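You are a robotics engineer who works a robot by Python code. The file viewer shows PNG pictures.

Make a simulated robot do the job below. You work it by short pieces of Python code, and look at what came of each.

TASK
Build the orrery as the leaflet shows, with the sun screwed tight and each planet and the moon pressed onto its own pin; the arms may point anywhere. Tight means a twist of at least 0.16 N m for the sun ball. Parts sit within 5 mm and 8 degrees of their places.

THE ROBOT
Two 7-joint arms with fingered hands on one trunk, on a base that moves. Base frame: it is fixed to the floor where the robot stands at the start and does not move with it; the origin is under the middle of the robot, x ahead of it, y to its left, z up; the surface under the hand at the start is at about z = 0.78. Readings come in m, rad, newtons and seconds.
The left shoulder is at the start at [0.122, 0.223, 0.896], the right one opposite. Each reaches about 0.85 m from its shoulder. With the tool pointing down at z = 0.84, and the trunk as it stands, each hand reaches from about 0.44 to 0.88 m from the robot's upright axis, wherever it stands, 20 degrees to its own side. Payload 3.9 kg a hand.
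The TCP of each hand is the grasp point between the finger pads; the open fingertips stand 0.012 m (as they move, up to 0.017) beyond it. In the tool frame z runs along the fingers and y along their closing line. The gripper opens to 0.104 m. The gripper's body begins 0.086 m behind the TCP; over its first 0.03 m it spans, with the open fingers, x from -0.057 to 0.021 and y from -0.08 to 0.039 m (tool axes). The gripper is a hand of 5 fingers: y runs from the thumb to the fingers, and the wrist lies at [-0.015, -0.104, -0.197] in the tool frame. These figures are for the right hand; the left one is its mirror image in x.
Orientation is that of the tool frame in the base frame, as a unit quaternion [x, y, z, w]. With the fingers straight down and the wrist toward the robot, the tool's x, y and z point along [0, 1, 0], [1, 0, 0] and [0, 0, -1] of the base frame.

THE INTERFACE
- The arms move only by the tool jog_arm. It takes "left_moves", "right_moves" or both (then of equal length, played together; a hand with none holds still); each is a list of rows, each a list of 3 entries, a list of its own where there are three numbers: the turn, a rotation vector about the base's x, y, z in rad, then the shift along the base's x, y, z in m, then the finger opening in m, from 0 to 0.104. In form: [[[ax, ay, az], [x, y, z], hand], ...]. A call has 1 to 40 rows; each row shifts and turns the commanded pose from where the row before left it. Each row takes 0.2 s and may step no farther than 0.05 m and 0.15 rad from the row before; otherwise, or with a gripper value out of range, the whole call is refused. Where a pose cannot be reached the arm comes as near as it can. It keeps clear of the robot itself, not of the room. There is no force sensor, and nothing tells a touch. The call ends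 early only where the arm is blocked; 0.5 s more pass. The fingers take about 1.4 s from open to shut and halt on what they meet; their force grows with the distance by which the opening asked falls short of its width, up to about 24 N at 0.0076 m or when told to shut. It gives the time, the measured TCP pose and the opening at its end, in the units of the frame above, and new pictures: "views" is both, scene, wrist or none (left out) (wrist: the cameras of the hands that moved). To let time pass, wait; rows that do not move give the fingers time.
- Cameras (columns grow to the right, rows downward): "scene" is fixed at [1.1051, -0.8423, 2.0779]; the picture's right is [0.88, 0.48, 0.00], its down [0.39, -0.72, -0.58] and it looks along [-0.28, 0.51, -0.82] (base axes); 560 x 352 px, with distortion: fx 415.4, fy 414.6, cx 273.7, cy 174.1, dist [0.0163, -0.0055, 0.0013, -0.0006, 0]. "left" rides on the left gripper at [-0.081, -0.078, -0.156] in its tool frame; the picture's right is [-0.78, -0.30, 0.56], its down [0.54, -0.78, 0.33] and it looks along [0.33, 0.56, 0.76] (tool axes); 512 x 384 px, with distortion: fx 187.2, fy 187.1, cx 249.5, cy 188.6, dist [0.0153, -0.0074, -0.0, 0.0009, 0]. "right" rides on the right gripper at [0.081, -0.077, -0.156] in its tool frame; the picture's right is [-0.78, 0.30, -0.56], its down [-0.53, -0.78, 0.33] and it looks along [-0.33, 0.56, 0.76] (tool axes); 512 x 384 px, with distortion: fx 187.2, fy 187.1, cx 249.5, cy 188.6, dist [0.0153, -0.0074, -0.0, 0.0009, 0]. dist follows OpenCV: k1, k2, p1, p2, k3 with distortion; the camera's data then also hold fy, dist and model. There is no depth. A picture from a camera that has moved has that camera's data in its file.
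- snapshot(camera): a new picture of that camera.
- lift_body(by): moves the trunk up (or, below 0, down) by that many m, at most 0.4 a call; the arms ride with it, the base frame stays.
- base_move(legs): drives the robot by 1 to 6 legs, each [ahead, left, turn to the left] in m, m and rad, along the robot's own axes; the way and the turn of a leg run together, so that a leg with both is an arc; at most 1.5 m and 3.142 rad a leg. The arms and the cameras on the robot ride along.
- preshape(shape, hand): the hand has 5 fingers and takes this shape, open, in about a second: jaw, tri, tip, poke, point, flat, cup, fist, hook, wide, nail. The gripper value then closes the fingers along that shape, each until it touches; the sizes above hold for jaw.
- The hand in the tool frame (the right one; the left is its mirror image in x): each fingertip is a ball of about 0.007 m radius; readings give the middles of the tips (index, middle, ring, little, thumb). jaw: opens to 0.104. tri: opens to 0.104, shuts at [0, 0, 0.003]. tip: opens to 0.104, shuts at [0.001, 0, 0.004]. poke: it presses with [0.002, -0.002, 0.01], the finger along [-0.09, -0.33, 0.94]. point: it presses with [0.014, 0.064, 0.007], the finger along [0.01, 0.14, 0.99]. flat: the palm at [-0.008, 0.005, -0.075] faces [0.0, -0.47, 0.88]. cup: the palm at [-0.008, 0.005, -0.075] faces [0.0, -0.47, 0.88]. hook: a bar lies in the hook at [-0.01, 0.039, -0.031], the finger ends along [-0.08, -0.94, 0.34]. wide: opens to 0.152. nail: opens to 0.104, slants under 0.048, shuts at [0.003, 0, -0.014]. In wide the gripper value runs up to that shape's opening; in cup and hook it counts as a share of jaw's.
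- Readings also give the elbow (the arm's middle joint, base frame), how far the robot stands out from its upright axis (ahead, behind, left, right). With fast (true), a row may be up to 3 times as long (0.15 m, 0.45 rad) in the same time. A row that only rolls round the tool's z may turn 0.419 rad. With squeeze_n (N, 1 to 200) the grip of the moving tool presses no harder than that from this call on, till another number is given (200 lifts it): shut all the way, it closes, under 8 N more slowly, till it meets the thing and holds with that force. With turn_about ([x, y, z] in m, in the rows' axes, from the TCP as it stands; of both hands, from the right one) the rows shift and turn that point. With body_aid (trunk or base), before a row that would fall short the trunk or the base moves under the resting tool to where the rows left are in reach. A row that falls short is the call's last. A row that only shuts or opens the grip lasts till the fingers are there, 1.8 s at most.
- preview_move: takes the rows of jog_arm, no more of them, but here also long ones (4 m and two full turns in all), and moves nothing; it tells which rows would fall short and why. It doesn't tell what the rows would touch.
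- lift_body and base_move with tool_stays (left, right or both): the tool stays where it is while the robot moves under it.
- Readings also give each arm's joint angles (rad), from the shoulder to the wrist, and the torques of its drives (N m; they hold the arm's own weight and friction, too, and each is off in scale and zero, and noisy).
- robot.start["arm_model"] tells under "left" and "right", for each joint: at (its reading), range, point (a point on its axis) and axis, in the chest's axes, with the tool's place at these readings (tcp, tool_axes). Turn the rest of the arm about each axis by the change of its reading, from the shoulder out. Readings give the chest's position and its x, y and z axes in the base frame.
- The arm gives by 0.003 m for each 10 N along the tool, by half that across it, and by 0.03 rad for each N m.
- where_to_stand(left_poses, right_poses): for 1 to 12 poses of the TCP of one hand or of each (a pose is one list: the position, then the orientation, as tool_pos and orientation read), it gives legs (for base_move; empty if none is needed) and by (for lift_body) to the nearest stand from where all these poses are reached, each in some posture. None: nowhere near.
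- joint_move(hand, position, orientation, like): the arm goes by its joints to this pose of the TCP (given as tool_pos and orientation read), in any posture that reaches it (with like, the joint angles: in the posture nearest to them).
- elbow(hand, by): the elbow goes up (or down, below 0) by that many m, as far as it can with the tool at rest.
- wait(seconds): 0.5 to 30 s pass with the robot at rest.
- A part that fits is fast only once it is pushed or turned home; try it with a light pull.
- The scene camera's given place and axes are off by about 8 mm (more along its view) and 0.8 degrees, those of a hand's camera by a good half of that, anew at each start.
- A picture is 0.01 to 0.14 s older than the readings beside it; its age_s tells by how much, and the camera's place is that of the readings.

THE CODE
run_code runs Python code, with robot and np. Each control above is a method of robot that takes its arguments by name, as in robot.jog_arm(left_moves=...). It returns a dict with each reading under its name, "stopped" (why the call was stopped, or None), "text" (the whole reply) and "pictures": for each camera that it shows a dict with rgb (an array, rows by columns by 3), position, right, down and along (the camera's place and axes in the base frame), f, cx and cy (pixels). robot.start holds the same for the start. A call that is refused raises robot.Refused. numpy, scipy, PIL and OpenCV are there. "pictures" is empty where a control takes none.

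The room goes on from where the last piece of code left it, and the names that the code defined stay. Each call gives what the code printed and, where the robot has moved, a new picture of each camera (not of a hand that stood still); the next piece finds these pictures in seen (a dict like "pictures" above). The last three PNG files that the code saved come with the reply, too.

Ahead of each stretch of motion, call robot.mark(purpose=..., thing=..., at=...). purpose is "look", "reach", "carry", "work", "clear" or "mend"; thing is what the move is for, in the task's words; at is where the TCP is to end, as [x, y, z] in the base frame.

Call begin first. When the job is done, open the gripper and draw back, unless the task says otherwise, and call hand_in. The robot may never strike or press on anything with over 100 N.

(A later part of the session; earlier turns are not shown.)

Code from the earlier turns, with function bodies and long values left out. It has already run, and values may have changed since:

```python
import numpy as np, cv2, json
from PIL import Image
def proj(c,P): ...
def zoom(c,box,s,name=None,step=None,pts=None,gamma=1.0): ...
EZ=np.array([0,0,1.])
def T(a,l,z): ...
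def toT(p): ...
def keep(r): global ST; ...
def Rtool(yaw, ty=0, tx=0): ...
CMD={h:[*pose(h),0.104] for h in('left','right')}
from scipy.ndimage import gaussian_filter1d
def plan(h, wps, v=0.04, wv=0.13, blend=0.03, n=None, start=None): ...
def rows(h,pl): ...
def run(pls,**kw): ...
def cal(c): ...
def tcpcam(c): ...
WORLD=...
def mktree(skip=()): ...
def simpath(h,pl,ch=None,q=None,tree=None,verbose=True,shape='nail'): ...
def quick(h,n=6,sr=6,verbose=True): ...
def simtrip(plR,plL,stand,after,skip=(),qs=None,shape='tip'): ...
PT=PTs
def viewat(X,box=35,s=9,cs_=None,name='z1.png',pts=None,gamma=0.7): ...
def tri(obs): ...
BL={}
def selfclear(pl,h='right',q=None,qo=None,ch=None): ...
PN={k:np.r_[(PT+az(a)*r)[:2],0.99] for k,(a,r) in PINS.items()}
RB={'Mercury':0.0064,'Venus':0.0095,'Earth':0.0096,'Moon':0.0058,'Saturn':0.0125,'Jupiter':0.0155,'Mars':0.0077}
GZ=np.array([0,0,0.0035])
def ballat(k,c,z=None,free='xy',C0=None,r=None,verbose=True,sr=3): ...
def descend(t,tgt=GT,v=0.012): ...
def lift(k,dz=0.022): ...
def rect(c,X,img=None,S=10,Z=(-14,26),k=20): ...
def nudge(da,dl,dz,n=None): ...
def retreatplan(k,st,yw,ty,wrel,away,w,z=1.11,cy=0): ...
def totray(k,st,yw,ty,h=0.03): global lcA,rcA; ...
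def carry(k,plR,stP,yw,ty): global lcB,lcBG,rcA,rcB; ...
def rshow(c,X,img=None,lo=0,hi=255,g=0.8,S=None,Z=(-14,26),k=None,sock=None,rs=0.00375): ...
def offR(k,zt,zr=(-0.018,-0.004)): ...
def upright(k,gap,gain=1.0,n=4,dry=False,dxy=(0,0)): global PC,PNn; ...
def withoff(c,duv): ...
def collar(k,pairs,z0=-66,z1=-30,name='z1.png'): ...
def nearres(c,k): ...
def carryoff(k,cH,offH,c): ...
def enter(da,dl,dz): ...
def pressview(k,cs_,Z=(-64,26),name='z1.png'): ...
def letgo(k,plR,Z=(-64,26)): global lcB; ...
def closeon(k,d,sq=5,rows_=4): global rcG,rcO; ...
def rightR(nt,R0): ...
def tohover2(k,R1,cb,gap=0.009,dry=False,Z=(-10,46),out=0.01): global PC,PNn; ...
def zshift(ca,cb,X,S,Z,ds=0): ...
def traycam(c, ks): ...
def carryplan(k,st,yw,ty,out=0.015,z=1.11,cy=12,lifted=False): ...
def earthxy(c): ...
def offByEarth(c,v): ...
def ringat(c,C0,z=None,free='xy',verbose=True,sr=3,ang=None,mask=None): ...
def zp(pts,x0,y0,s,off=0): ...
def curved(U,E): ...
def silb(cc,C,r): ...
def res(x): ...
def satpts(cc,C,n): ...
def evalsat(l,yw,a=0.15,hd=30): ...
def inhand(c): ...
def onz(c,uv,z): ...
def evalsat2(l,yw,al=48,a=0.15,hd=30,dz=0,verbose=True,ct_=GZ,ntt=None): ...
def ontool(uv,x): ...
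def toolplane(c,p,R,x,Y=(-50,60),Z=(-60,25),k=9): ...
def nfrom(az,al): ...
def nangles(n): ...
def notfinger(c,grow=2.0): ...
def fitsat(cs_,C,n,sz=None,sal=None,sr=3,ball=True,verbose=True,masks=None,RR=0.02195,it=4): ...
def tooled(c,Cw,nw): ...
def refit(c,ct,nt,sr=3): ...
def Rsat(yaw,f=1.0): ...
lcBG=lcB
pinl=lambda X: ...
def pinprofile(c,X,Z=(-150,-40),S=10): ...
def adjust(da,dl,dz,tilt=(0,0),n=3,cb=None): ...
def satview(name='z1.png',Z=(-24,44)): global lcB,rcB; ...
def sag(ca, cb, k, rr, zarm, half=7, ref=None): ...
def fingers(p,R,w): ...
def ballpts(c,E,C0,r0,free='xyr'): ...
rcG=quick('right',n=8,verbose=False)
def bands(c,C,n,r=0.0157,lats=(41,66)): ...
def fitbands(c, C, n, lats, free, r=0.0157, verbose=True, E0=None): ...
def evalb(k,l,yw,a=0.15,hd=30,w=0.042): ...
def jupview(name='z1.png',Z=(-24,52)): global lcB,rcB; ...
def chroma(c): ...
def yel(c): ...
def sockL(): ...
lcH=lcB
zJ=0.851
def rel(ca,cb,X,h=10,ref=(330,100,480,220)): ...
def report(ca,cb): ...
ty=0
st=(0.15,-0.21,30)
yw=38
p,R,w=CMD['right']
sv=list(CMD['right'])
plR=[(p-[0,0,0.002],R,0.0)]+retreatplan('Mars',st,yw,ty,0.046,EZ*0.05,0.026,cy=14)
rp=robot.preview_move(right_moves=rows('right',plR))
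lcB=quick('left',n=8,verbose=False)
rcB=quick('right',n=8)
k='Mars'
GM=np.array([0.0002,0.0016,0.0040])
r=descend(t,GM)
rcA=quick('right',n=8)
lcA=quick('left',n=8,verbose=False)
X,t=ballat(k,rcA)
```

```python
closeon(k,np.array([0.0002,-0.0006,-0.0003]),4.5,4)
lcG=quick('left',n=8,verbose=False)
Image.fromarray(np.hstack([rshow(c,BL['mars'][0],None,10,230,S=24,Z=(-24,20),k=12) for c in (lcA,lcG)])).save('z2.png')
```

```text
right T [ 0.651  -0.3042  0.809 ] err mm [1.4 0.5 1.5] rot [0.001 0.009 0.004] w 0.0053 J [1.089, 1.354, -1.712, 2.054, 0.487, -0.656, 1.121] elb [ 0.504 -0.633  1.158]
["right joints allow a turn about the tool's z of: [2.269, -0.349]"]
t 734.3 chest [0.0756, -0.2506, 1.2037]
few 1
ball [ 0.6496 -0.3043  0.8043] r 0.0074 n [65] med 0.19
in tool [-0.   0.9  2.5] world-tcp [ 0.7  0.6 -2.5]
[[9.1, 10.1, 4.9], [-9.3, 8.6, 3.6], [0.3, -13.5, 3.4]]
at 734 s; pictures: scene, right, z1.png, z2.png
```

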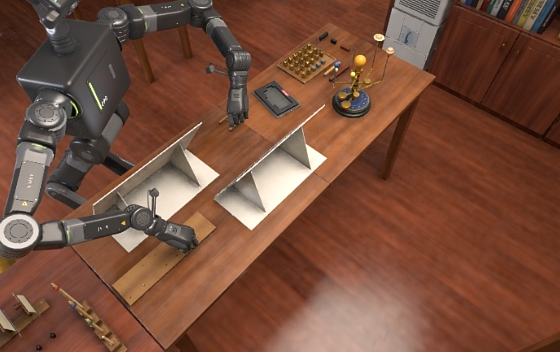

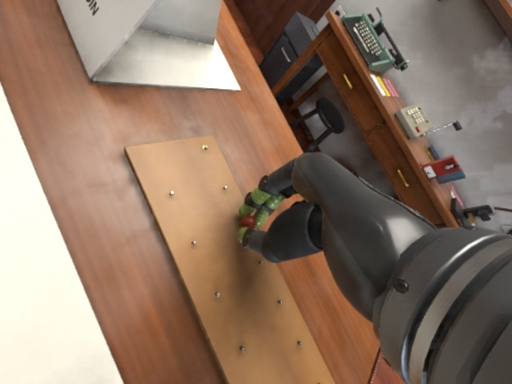

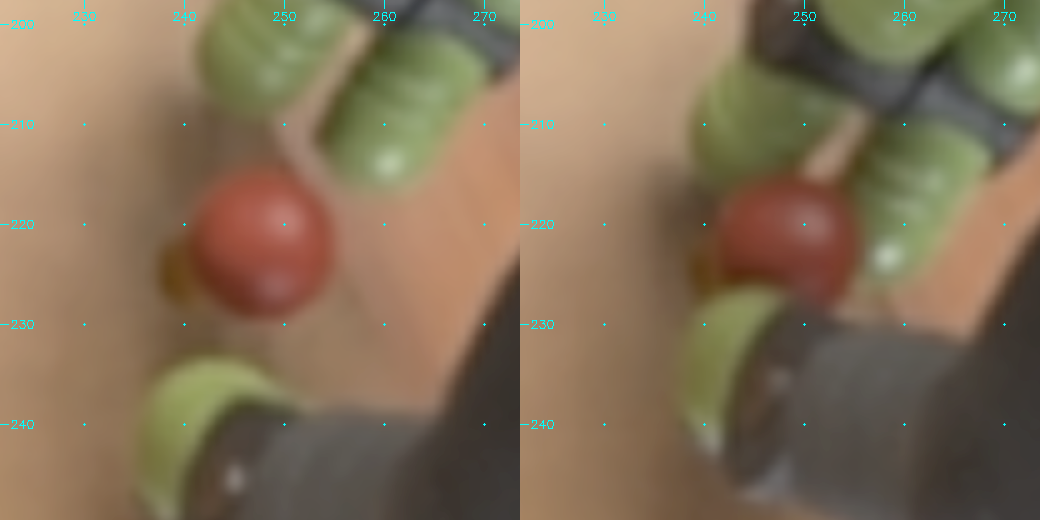

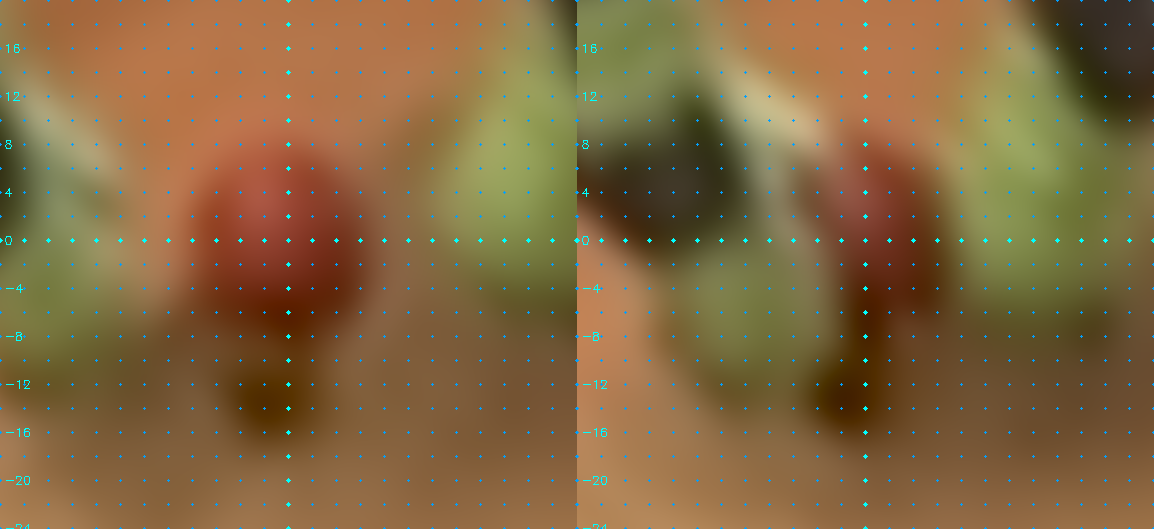

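```python
WORLD.pop('mars',None); OT=mktree(); stP=(0.15,0.44,30); YW=75; TY=-6
robot.mark(purpose='carry',thing=k,at=[float(x) for x in PN[k]+[0,0,RB[k]]-Rtool(YW)@GZ])
lift(k,0.018)
rcA=quick('right',n=8,verbose=False); lcA=quick('left',n=8,verbose=False); print(rcA['w'],np.round(1000*rcA['tips'][[0,1,4]],1).tolist())
p,R=tcpcam(rcA); Cm=p+R@np.array([0,0.0008,0.003])
Image.fromarray(np.hstack([zoom(c,(226,200,270,244),12,None,10,gamma=0.7) for c in (rcG,rcA)]+[cv2.resize(rshow(lcA,Cm,None,10,230,S=22,Z=(-24,20),k=12),(528,528))])).save('z1.png')
plR=carryplan(k,stP,YW,0,out=0.005,cy=12,lifted=True)
rp=robot.preview_move(right_moves=rows('right',plR)); print(rp['text'].split('\n')[0]); selfclear(plR)
R1=Rtool(YW); hv=PN[k]+[0,0,0.009+0.0072+RB[k]]-R1@GZ
_=simtrip(plR,None,stP,{'right':[(hv+[0,0,0.03],R1,None),(hv-[0,0,0.02],None,None)]},skip=('pinMars',),shape='tri')
```

```text
right T [ 0.6512 -0.3044  0.8277] err mm [1.5 0.3 2.2] rot [0.001 0.009 0.004] w 0.0049 J [1.122, 1.382, -1.695, 2.091, 0.555, -0.684, 1.068] elb [ 0.501 -0.636  1.166]
["right joints allow a turn about the tool's z of: [2.269, -0.349]"]
t 735.7 chest [0.0756, -0.2507, 1.2037]
few 3
0.0049 [[9.1, 10.1, 4.9], [-9.3, 8.6, 3.6], [0.3, -13.5, 3.4]]
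every row is in reach
self (0.135, 'tips', 'body', array([0.59, 0.04, 1.11]))
sim right 18 err 0.0000 lim 0.34(j4) fore:40 wrist:47 tips:60 roll:76 cam:37 [ 1.69  0.47 -1.38  1.65  1.42 -1.2   0.44] [ 0.6   -0.362  1.238]
drive right  tcp [0.586 0.689 1.11 ]
drive left curl:69 body:71 tcp [0.457 0.776 0.912]
sim right 5 err 0.0000 lim 0.81(j4) tips:46 curl:44 thenar:73 body:68 [ 1.5   0.51 -1.5   1.7   1.21 -1.02  0.48] [0.602 0.278 1.178]
at 736 s; pictures: scene, right, z1.png
```

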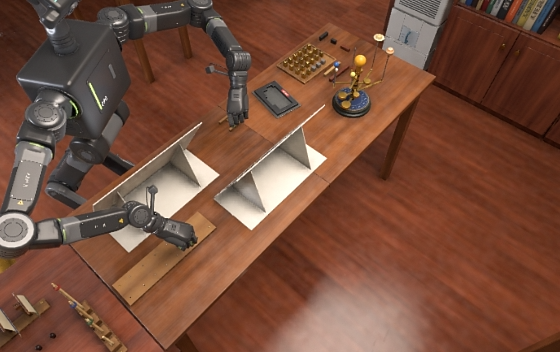

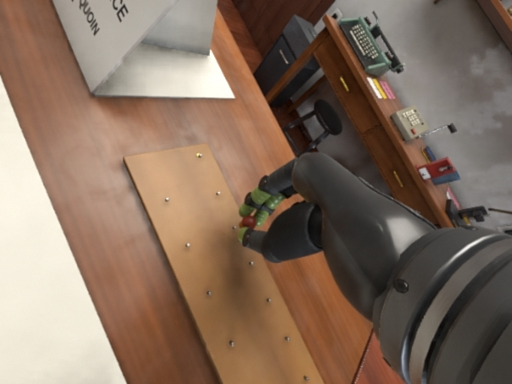

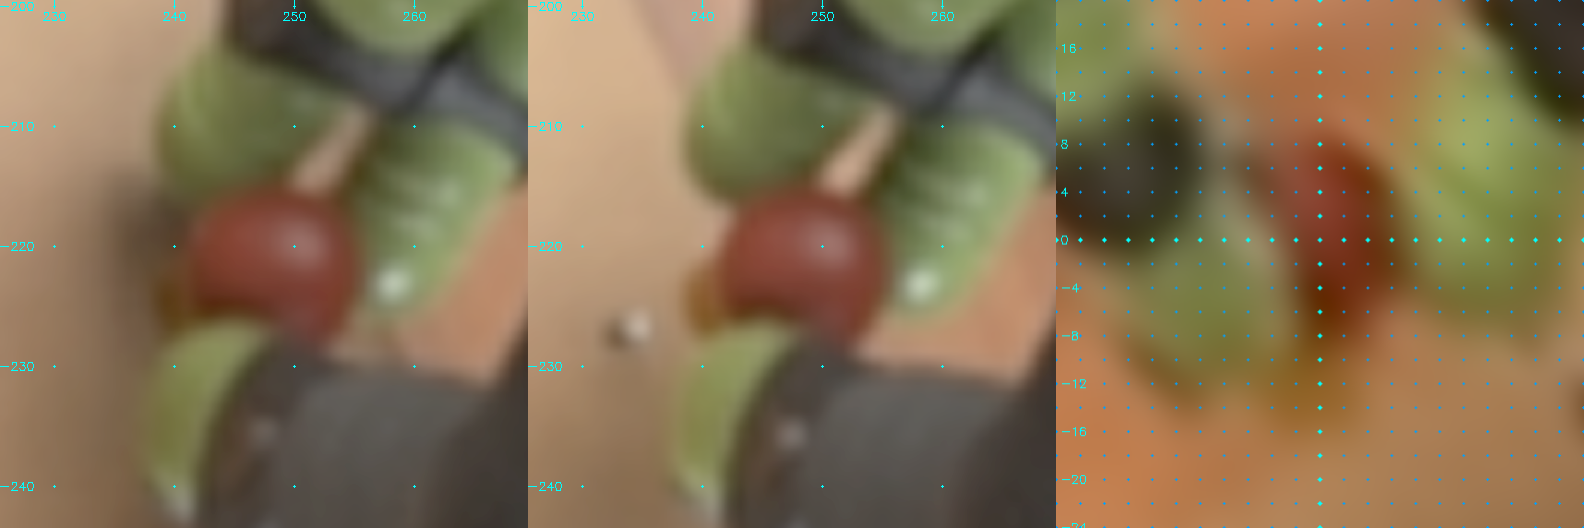

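```python
nt=np.array([0.015,0.072,1]); nt/=np.linalg.norm(nt); ct=np.array([-0.0002,0.0009,0.003])
carry(k,plR,stP,YW,0)
```

```text
right T [0.5895 0.0383 1.1118] err mm [2.3 1.1 1.8] rot [-0.004  0.001 -0.001] w 0.0046 J [1.709, 0.471, -1.395, 1.646, 1.431, -1.201, 0.436] elb [ 0.602 -0.363  1.243]
["right joints allow a turn about the tool's z of: [2.618, -1.745]"]
t 741.1 chest [0.0765, -0.2494, 1.2053]
tips [[8.2, 10.4, 3.3], [-9.3, 8.8, 4.9], [-0.8, -11.6, 2.6]]
leg [0.325 0.564 0.001] now [0.1414 0.4447 0.    ] hd 30.9 None
left [0.4487 0.7826 0.9116] err [  9.9 -10.2   1.6] [-0.006 -0.001 -0.006] 0.03
right [0.5774 0.6946 1.1116] err [ 3.6 -5.3  1.6] [ 0.     0.002 -0.009] 0.0043
t 744.9 chest [0.2204, 0.3911, 1.2031]
loc 86 med 0.15 [ 0.6 -0.6  1.3  0.  -0.1 -4.1]
loc 34 med 0.12 [-2.1  0.5 -0.3 -0.6  2.7  0.1]
tips [[8.2, 10.4, 3.3], [-9.3, 8.8, 4.9], [0.2, -13.5, 2.9]]
at 745 s; pictures: scene, right, left, z1.png, z2.png
```

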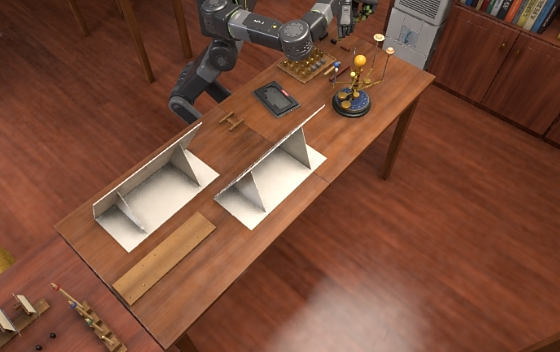

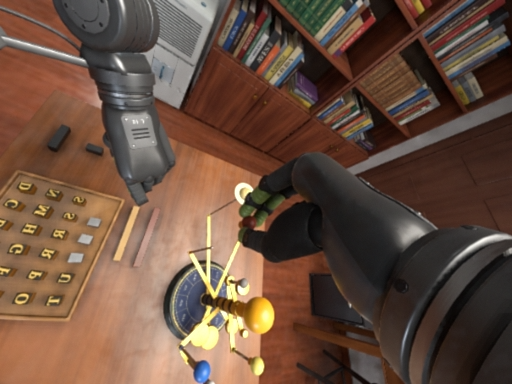

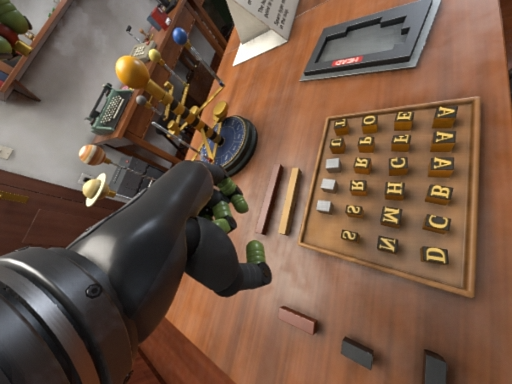

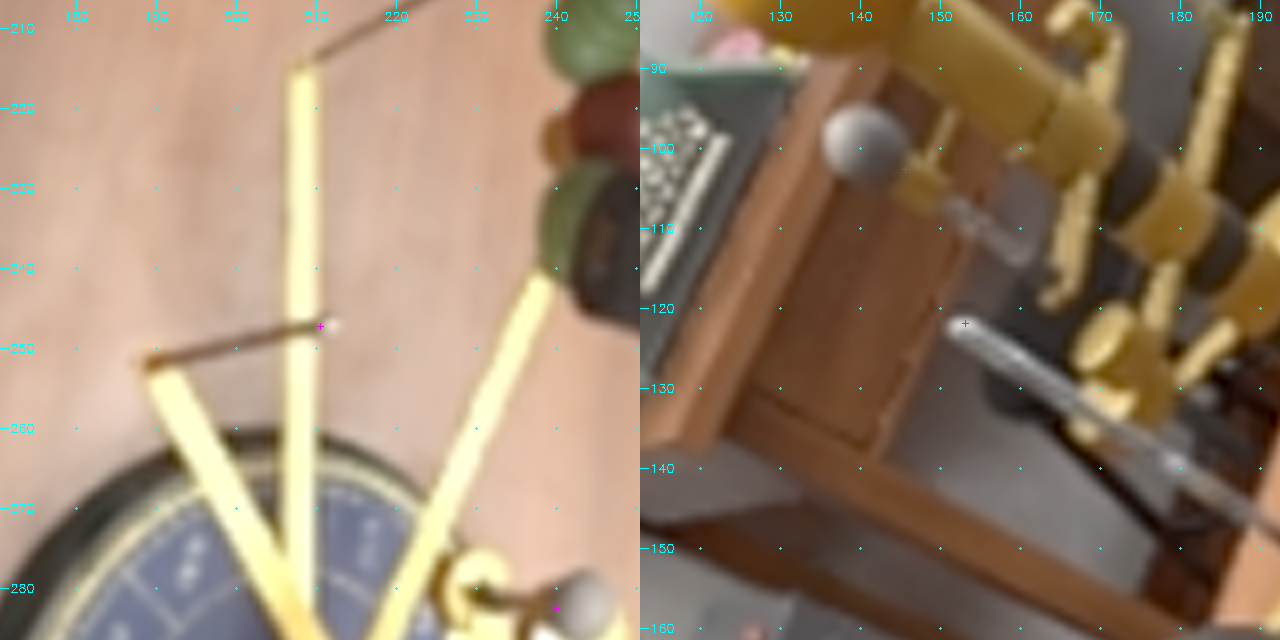

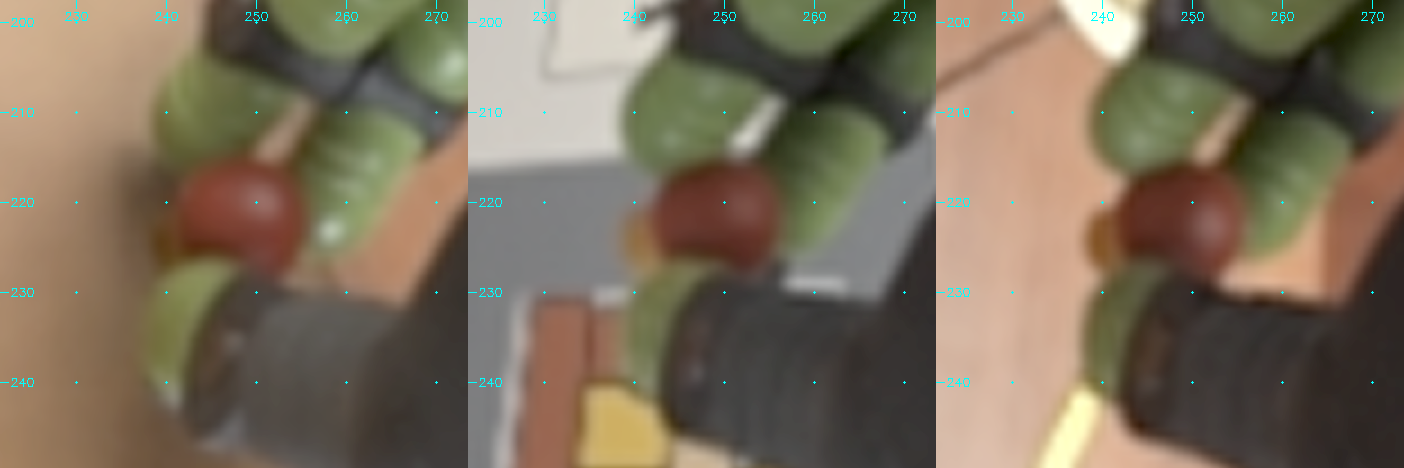

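```python
Xn,rs=tri([(rcB,np.array([211.7,247.05])),(lcB,np.array([152.4,122.25]))]); print(toT(Xn),rs,np.round(1000*toT(Xn-PN[k]),1))
PN[k]=PN[k]+np.r_[(Xn-PN[k])[:2],0]*0.7
nt=np.array([0.055,0.055,1]); nt/=np.linalg.norm(nt); ct=np.array([-0.0005,0.0009,0.003])
R1=rightR(nt,Rtool(YW)); hv=PN[k]+[0,0,0.009+0.0072+RB[k]]-R1@ct
pl=plan('right',[(hv+[0,0,0.03],R1,None),(hv,None,None)],v=0.025)
ext=pl+[(hv-[0,0,0.025],R1,0.026)]; simpath('right',ext,tree=mktree(('pinMars',)),shape='tri'); selfclear(ext)
rp=robot.preview_move(right_moves=rows('right',ext)); assert 'every row is in reach' in rp['text']
r=run({'right':pl}); assert not r['stopped']; print('tq',ST['right_joint torques'])
SW=(14,14)
def marsview(Z=(-20,34)):
    global rcB,lcB
    rcB=quick('right',n=8,verbose=False); lcB=quick('left',n=8,verbose=False); X=PN['Mars']; p,R=tcpcam(rcB)
    print('tips',np.round(1000*rcB['tips'][[0,1,4]],1).tolist(),'ball-pin',np.round(1000*toT(p+R@ct-X),1))
    o,s,z,e,d=pinprofile(rcB,X,Z=(-100,-10),S=10); out=[]
    for z0 in (-85,-60,-35):
        m=(z>=z0)&(z<z0+25); pr=o[m].mean(0).sum(1); g=np.gradient(gaussian_filter1d(pr,1)); ii=np.abs(s)<7; out.append(round(float(s[ii][g[ii].argmin()]+s[ii][g[ii].argmax()])/2,2))
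    print('R pin lateral',out,'eR',np.round(toT(e),2),'eL',np.round(toT(rect(lcB,X,S=1,Z=(0,1))[3]),2),'elR %.0f'%np.degrees(np.arcsin((cal(rcB)['position']-X)[2]/np.linalg.norm(cal(rcB)['position']-X))))
    Image.fromarray(np.hstack([rshow(lcB,X,None,10,200,Z=Z),rshow(lcB,X,yel(lcB),0,0.7,1,Z=Z),rshow(rcB,X,None,10,240,Z=Z),rshow(rcB,X,rcB['rgbf'][...,2],0,200,0.8,Z=Z)])).save('z1.png')
marsview()
```

```text
[0.5912 0.6854 0.984 ] [array([-0.07,  0.08]), array([-0.1 ,  0.07])] [1.6 0.5 0.2]
sim right 7 err 0.0002 lim 0.81(j6) tips:45 curl:44 thenar:75 body:72 [ 1.53  0.5  -1.54  1.68  1.22 -1.07  0.47] [0.595 0.291 1.186]
self (0.098, 'tips', 'body', array([0.59, 0.68, 0.99]))
right T [0.5907 0.6882 1.0123] err mm [0.8 3.4 1.6] rot [ 0.003  0.001 -0.   ] w 0.0039 J [1.574, 0.494, -1.511, 1.686, 1.258, -1.105, 0.466] elb [0.596 0.294 1.2  ]
["right joints allow a turn about the tool's z of: [2.793, -1.92]"]
t 746.4 chest [0.2214, 0.3929, 1.2041]
tq [21.28, -0.27, 9.88, 0.29, -0.12, 0.5, 0.02]
tips [[8.2, 10.4, 3.3], [-9.3, 8.8, 4.9], [-1.4, -13.0, 3.7]] ball-pin [-1.4  2.4 24.5]
R pin lateral [-1.2, -1.2, -1.0] eR [ 0.36 -0.93  0.  ] eL [-0.39 -0.92  0.  ] elR 58
at 746 s; pictures: scene, right, z1.png
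```

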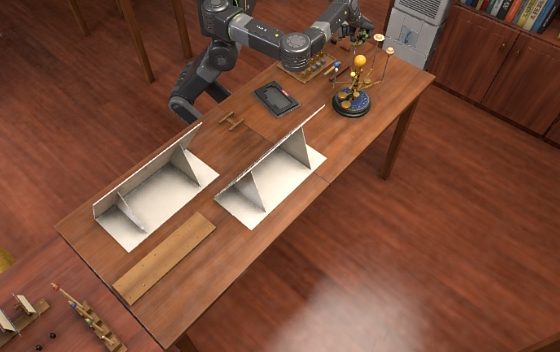

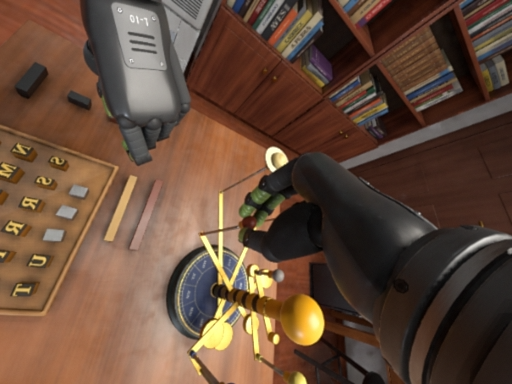

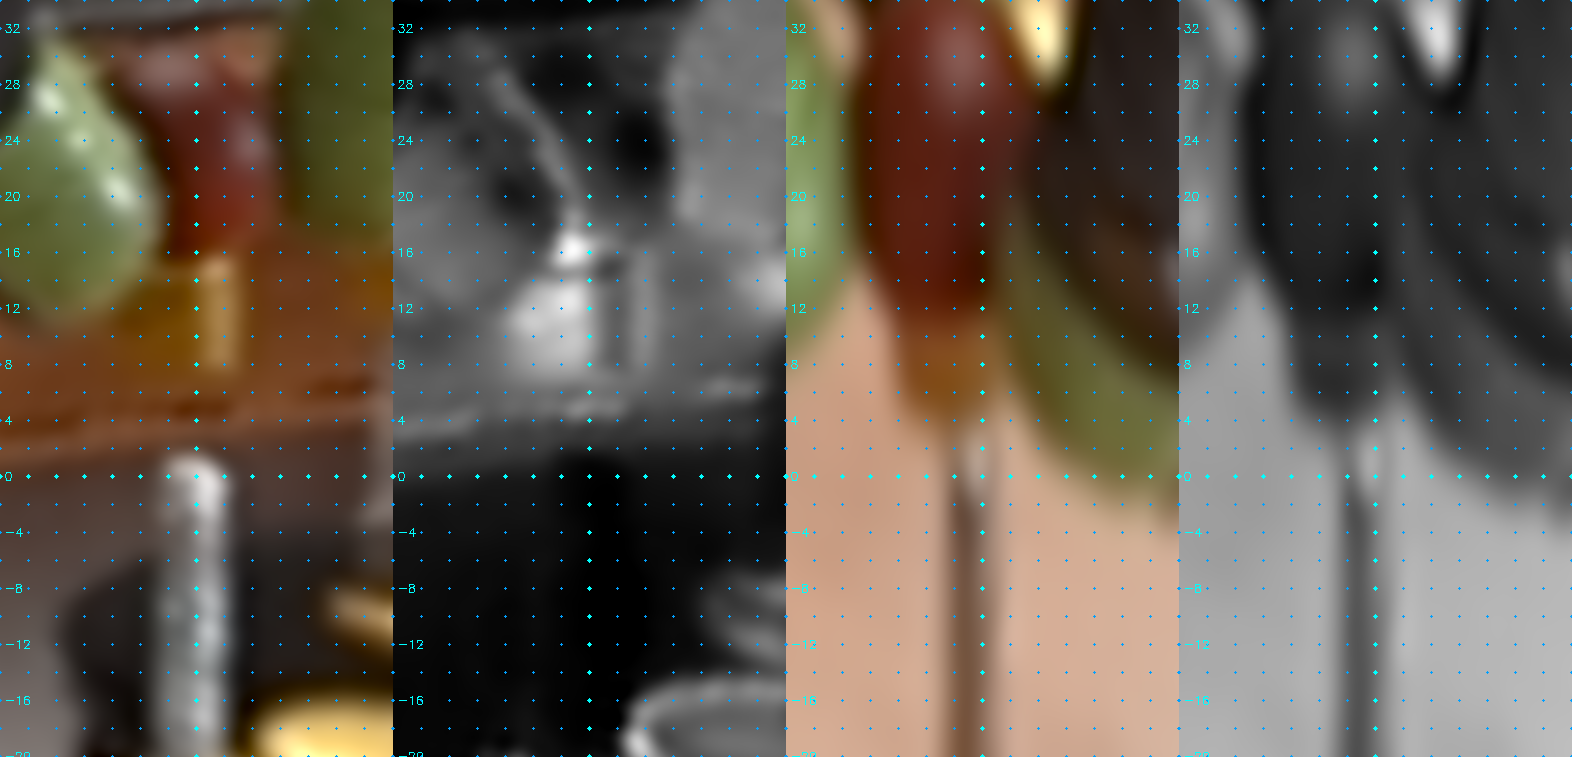

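```python
nudge(-0.3,-1.1,-4.5); marsview()
```

```text
right T [0.5906 0.6872 1.0067] err mm [1.  3.5 0.5] rot [ 0.001  0.001 -0.002] w 0.0039 J [1.566, 0.497, -1.515, 1.689, 1.25, -1.098, 0.469] elb [0.597 0.291 1.197]
["right joints allow a turn about the tool's z of: [2.793, -1.92]"]
t 747.3 chest [0.2214, 0.393, 1.204]
tq [21.11, 0.83, 9.72, 0.68, -0.2, 0.57, 0.07]
tips [[8.2, 10.4, 3.3], [-9.3, 8.8, 4.9], [-1.4, -13.0, 3.7]] ball-pin [-1.8  2.3 19.2]
R pin lateral [-1.4, -1.3, -1.2] eR [ 0.36 -0.93  0.  ] eL [-0.39 -0.92  0.  ] elR 57
at 747 s; pictures: scene, right, z1.png
```

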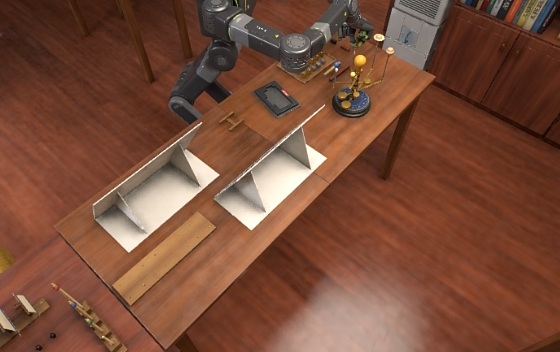

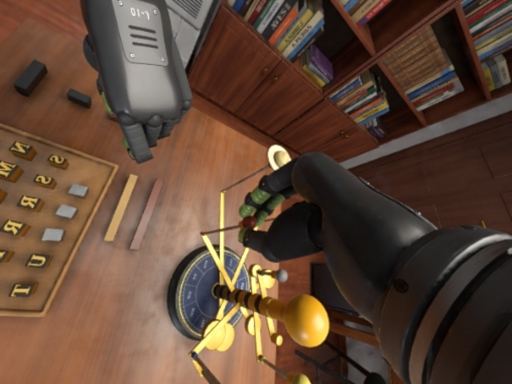

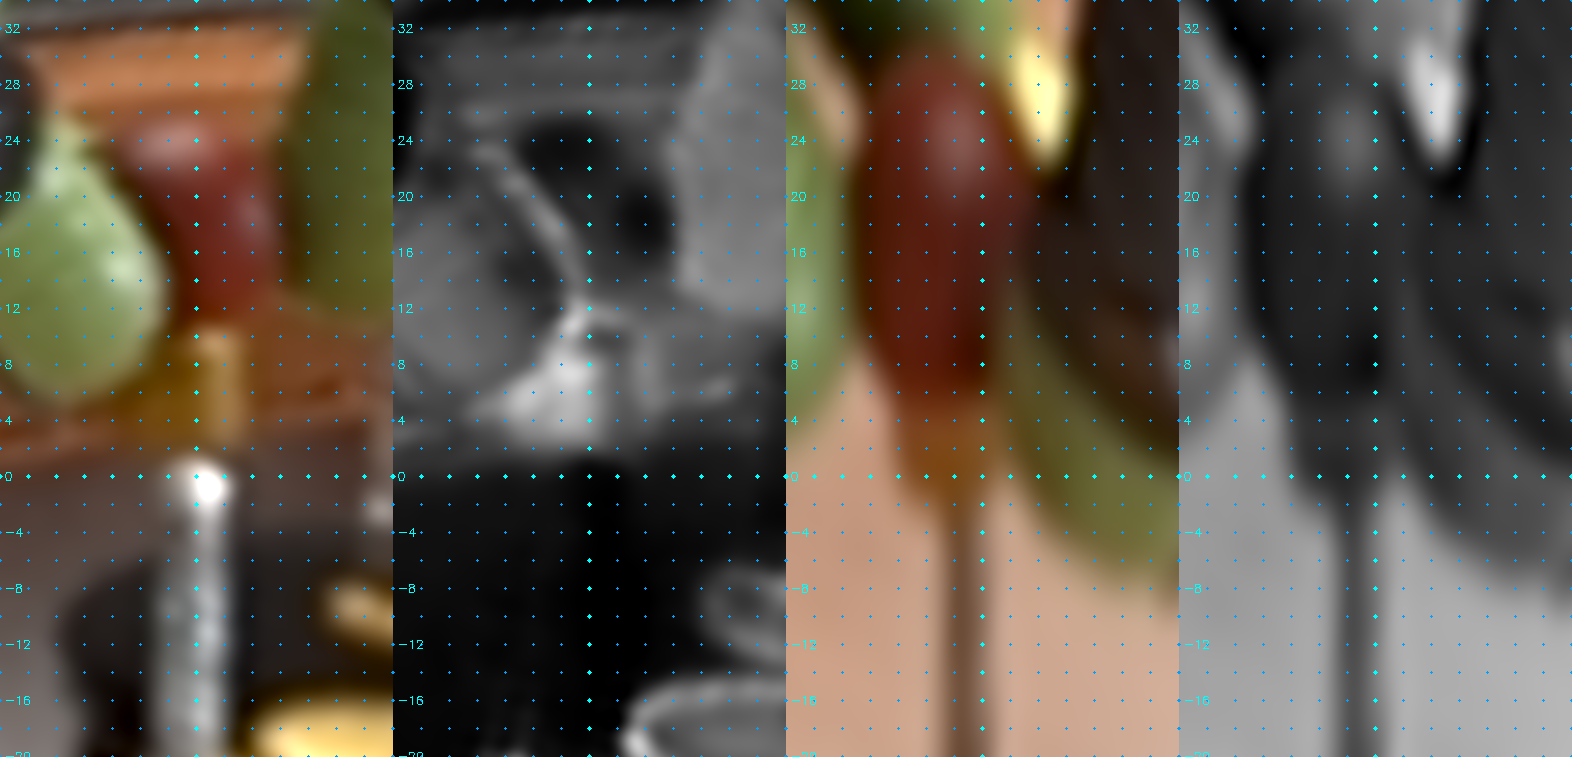

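```python
lcH=lcB; enter(-0.1,-0.85,5.5); marsview()
def marsfoot(ca,cb):
    A=np.r_[PN['Mars'][:2],0.872]; return np.round(proj(cal(ca),A),1),rel(ca,cb,A,5),rel(ca,cb,np.r_[PT[:2],0.81]+T(-0.04,0,0),12)
print(marsfoot(lcH,lcB))
Image.fromarray(np.hstack([zoom(c,(175,105,265,185),8,None,10,gamma=0.8) for c in (lcH,lcB)])).save('z2.png')
```

```text
right T [0.5917 0.6859 1.0007] err mm [ 2.3  3.1 -0. ] rot [ 0.004  0.003 -0.002] w 0.0039 J [1.555, 0.501, -1.518, 1.691, 1.239, -1.091, 0.469] elb [0.596 0.294 1.193]
["right joints allow a turn about the tool's z of: [2.967, -1.92]"]
t 748.6 chest [0.2214, 0.393, 1.204]
tq [20.81, -0.31, 9.67, 0.11, -0.16, 0.4, 0.05]
tips [[8.2, 10.4, 3.3], [-9.3, 8.8, 4.9], [-1.4, -13.0, 3.7]] ball-pin [-0.8  1.  13.6]
R pin lateral [-1.4, -1.2, -1.3] eR [ 0.37 -0.93  0.  ] eL [-0.39 -0.92  0.  ] elR 56
(array([213.5, 160.9]), array([ 0.  , -0.16]), array([0., 0.]))
at 749 s; pictures: scene, right, z1.png, z2.png
```

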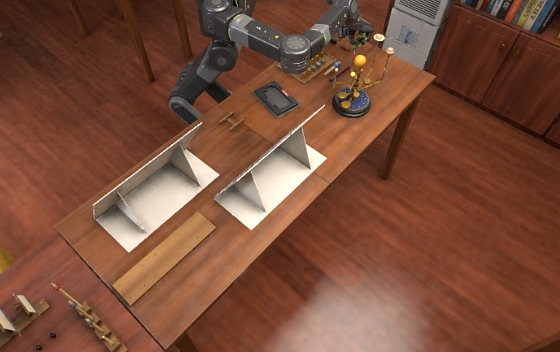

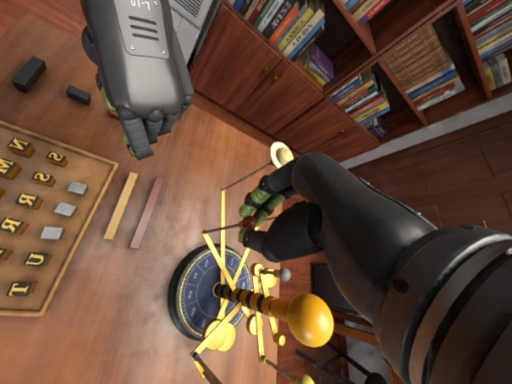

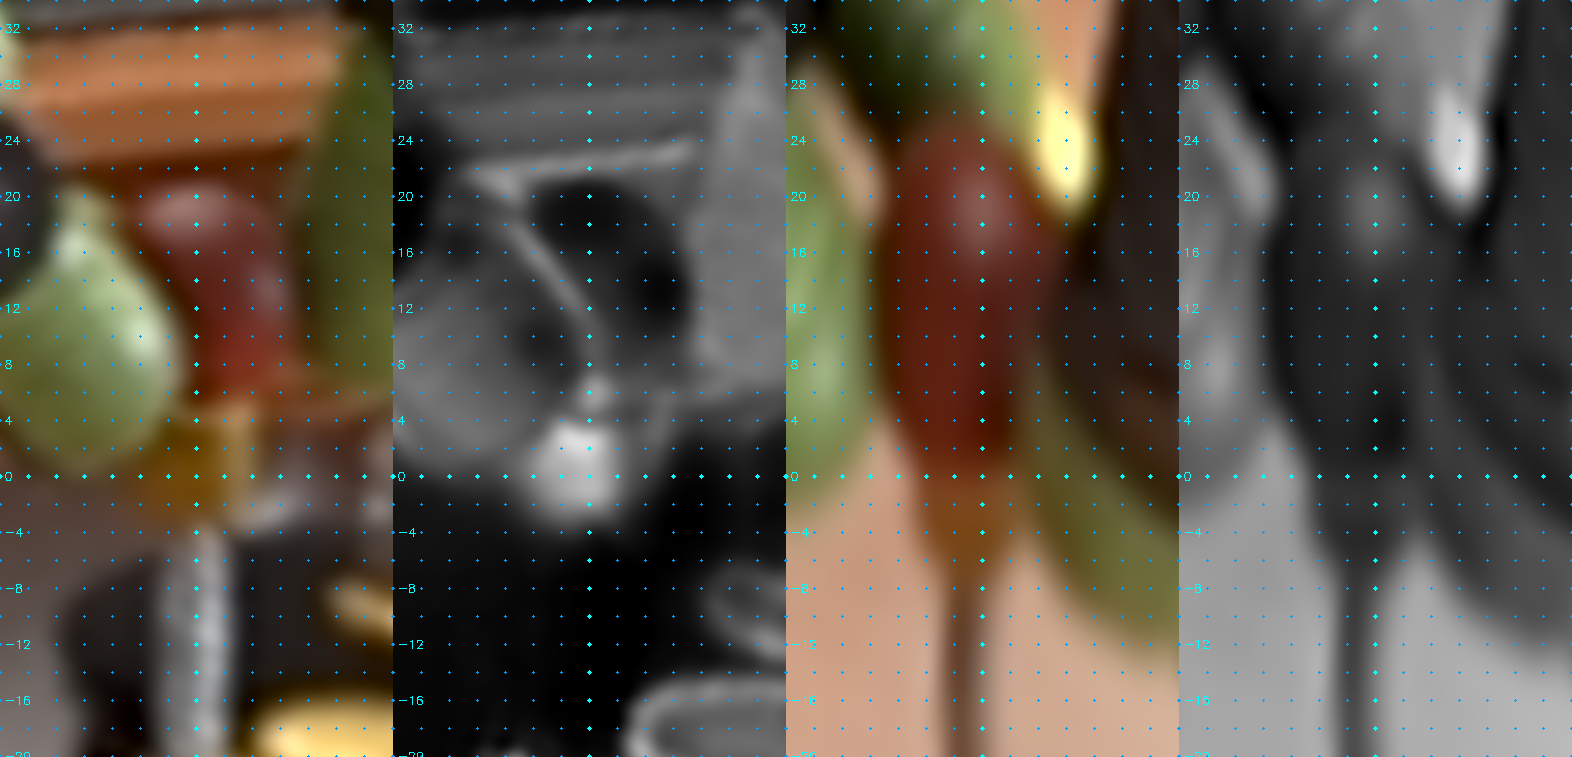

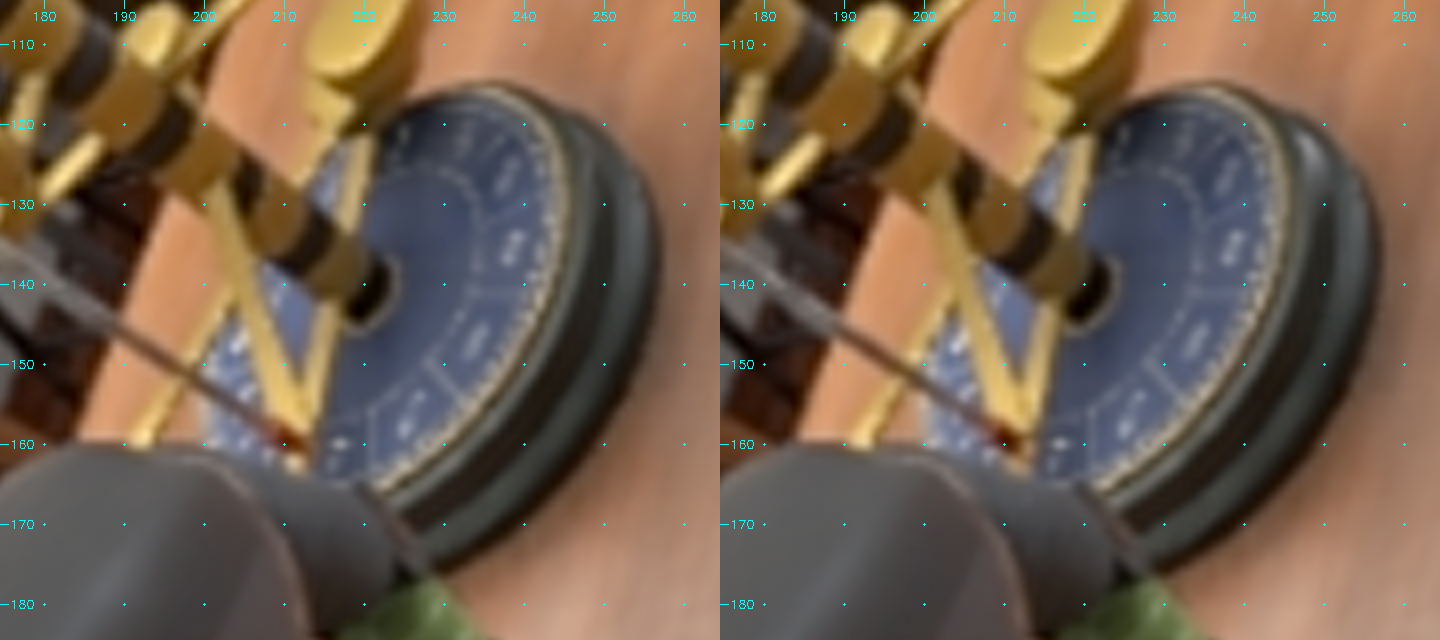

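```python
robot.mark(purpose='work',thing=k,at=[float(x) for x in CMD['right'][0]-[0,0,0.009]])
p,R,w=CMD['right']
r=run({'right':[(p+T(-0.7*s,0.8*s,-z)*0.001,R,w) for z,s in ((2,0),(4,0.1),(6,0.4),(7.7,0.75),(9,1))]}); print('tq',ST['right_joint torques'])
marsview(); lcP=lcB; print(marsfoot(lcH,lcB)); report(lcH,lcB)
Image.fromarray(np.hstack([zoom(c,(175,105,265,185),8,None,10,gamma=0.8) for c in (lcH,lcB)])).save('z2.png')
```

```text
right T [0.5894 0.687  0.9939] err mm [0.7 3.4 2.2] rot [ 0.004  0.003 -0.002] w 0.0036 J [1.539, 0.497, -1.524, 1.691, 1.222, -1.08, 0.476] elb [0.595 0.289 1.191]
["right joints allow a turn about the tool's z of: [2.967, -1.92]"]
t 750.0 chest [0.221, 0.3932, 1.2041]
tq [20.15, 0.55, 8.75, -0.02, -0.21, 0.21, 0.04]
tips [[10.3, 10.2, 3.5], [-8.2, 8.5, 4.1], [0.5, -12.0, 2.9]] ball-pin [-2.3  2.   5.4]
R pin lateral [-1.8, -2.3, -2.9] eR [ 0.36 -0.93  0.  ] eL [-0.39 -0.92  0.  ] elR 54
(array([213.5, 160.9]), array([ 0.  , -0.08]), array([ 0.  , -0.01]))
sun [ 0.04 -0.  ] saturn [0.58 0.37] dial [ 0.   -0.01] type tray [-0.2  -0.06] typewriter [ 0.03 -0.03]
at 750 s; pictures: scene, right, z1.png, z2.png
```

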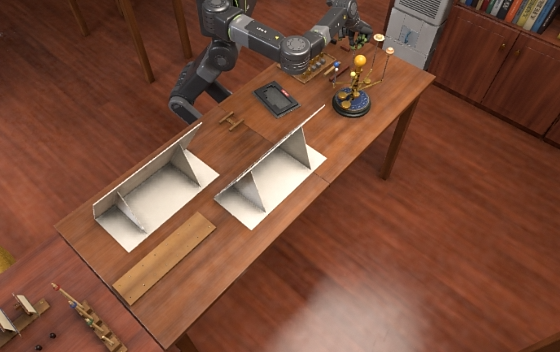

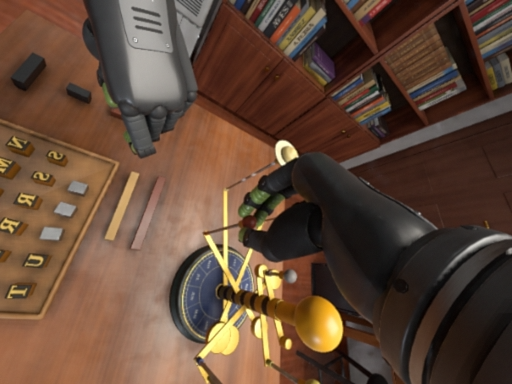

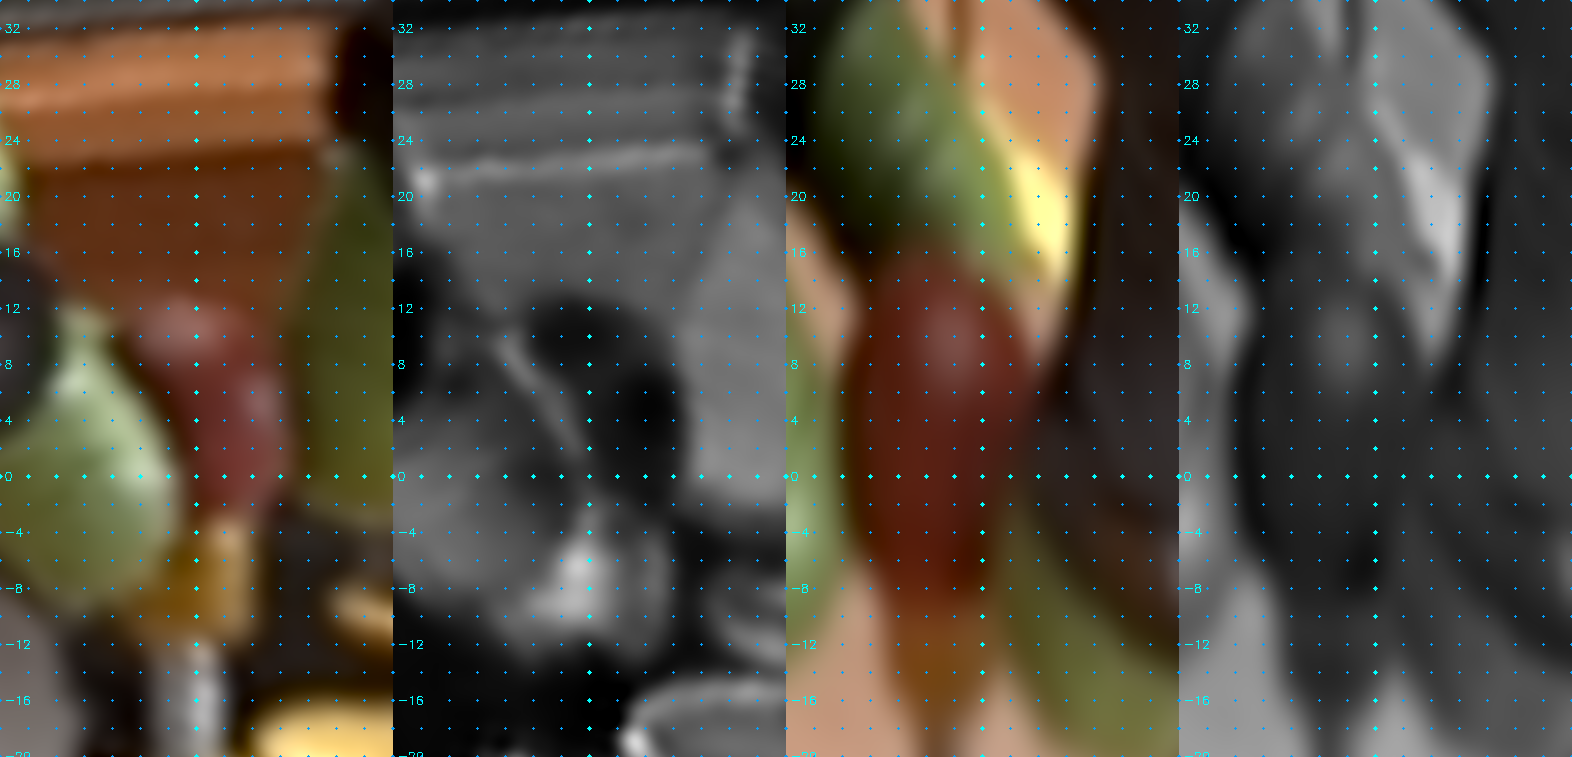

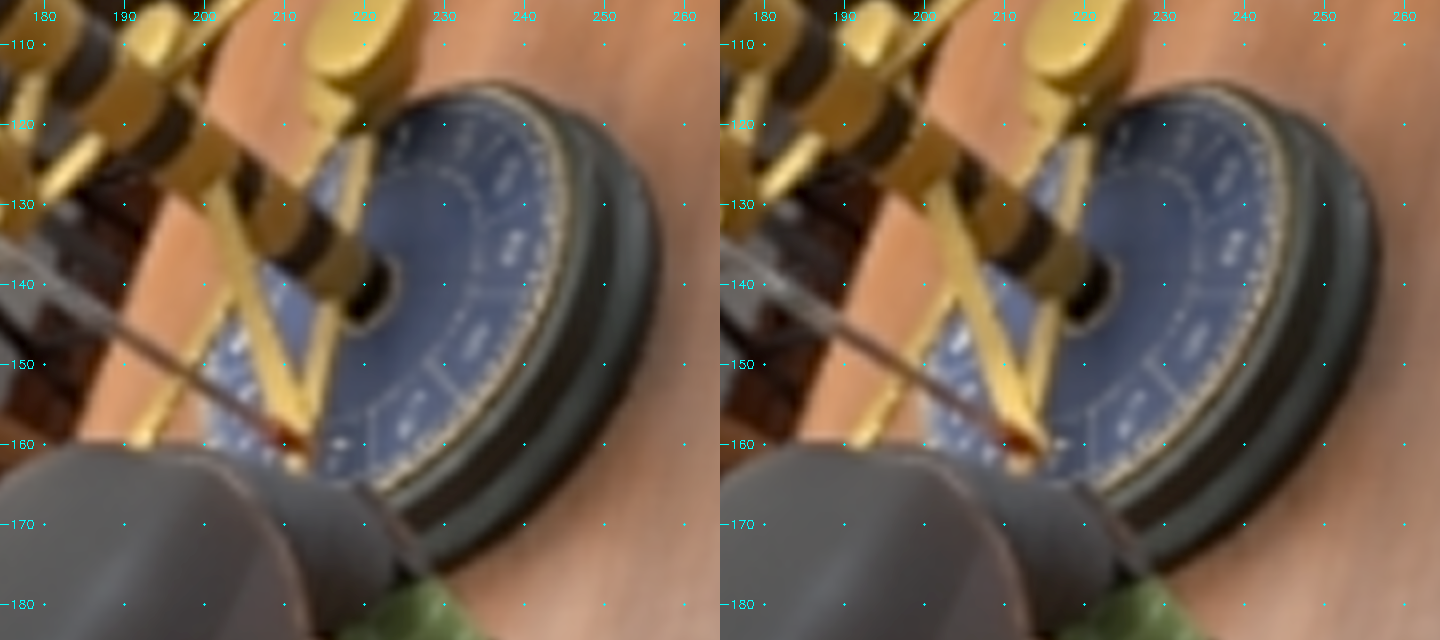

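```python
nudge(-0.4,0.4,-2.5,3); marsview(); lcP2=lcB; report(lcH,lcB)
Image.fromarray(np.hstack([zoom(c,(195,145,230,170),14,None,5,gamma=0.8) for c in (lcH,lcP,lcB)])).save('z2.png')
```

```text
right T [0.5894 0.6858 0.9891] err mm [ 1.   1.8 -0.1] rot [ 0.001  0.001 -0.002] w 0.0055 J [1.534, 0.496, -1.527, 1.691, 1.215, -1.079, 0.48] elb [0.594 0.293 1.184]
["right joints allow a turn about the tool's z of: [2.967, -1.92]"]
t 751.5 chest [0.2217, 0.3926, 1.204]
tq [22.93, -1.3, 11.0, 0.7, -0.05, 0.8, 0.21]
tips [[8.9, 9.0, 4.8], [-10.0, 6.7, 3.4], [0.5, -12.0, 2.9]] ball-pin [-2.3  1.4  1.2]
R pin lateral [-2.0, -2.6, -3.2] eR [ 0.36 -0.93  0.  ] eL [-0.39 -0.92  0.  ] elR 54
sun [0.16 0.1 ] saturn [0.95 1.35] dial [0.   0.04] type tray [0.11 0.12] typewriter [ 0.01 -0.01]
at 751 s; pictures: scene, right, z1.png, z2.png
```

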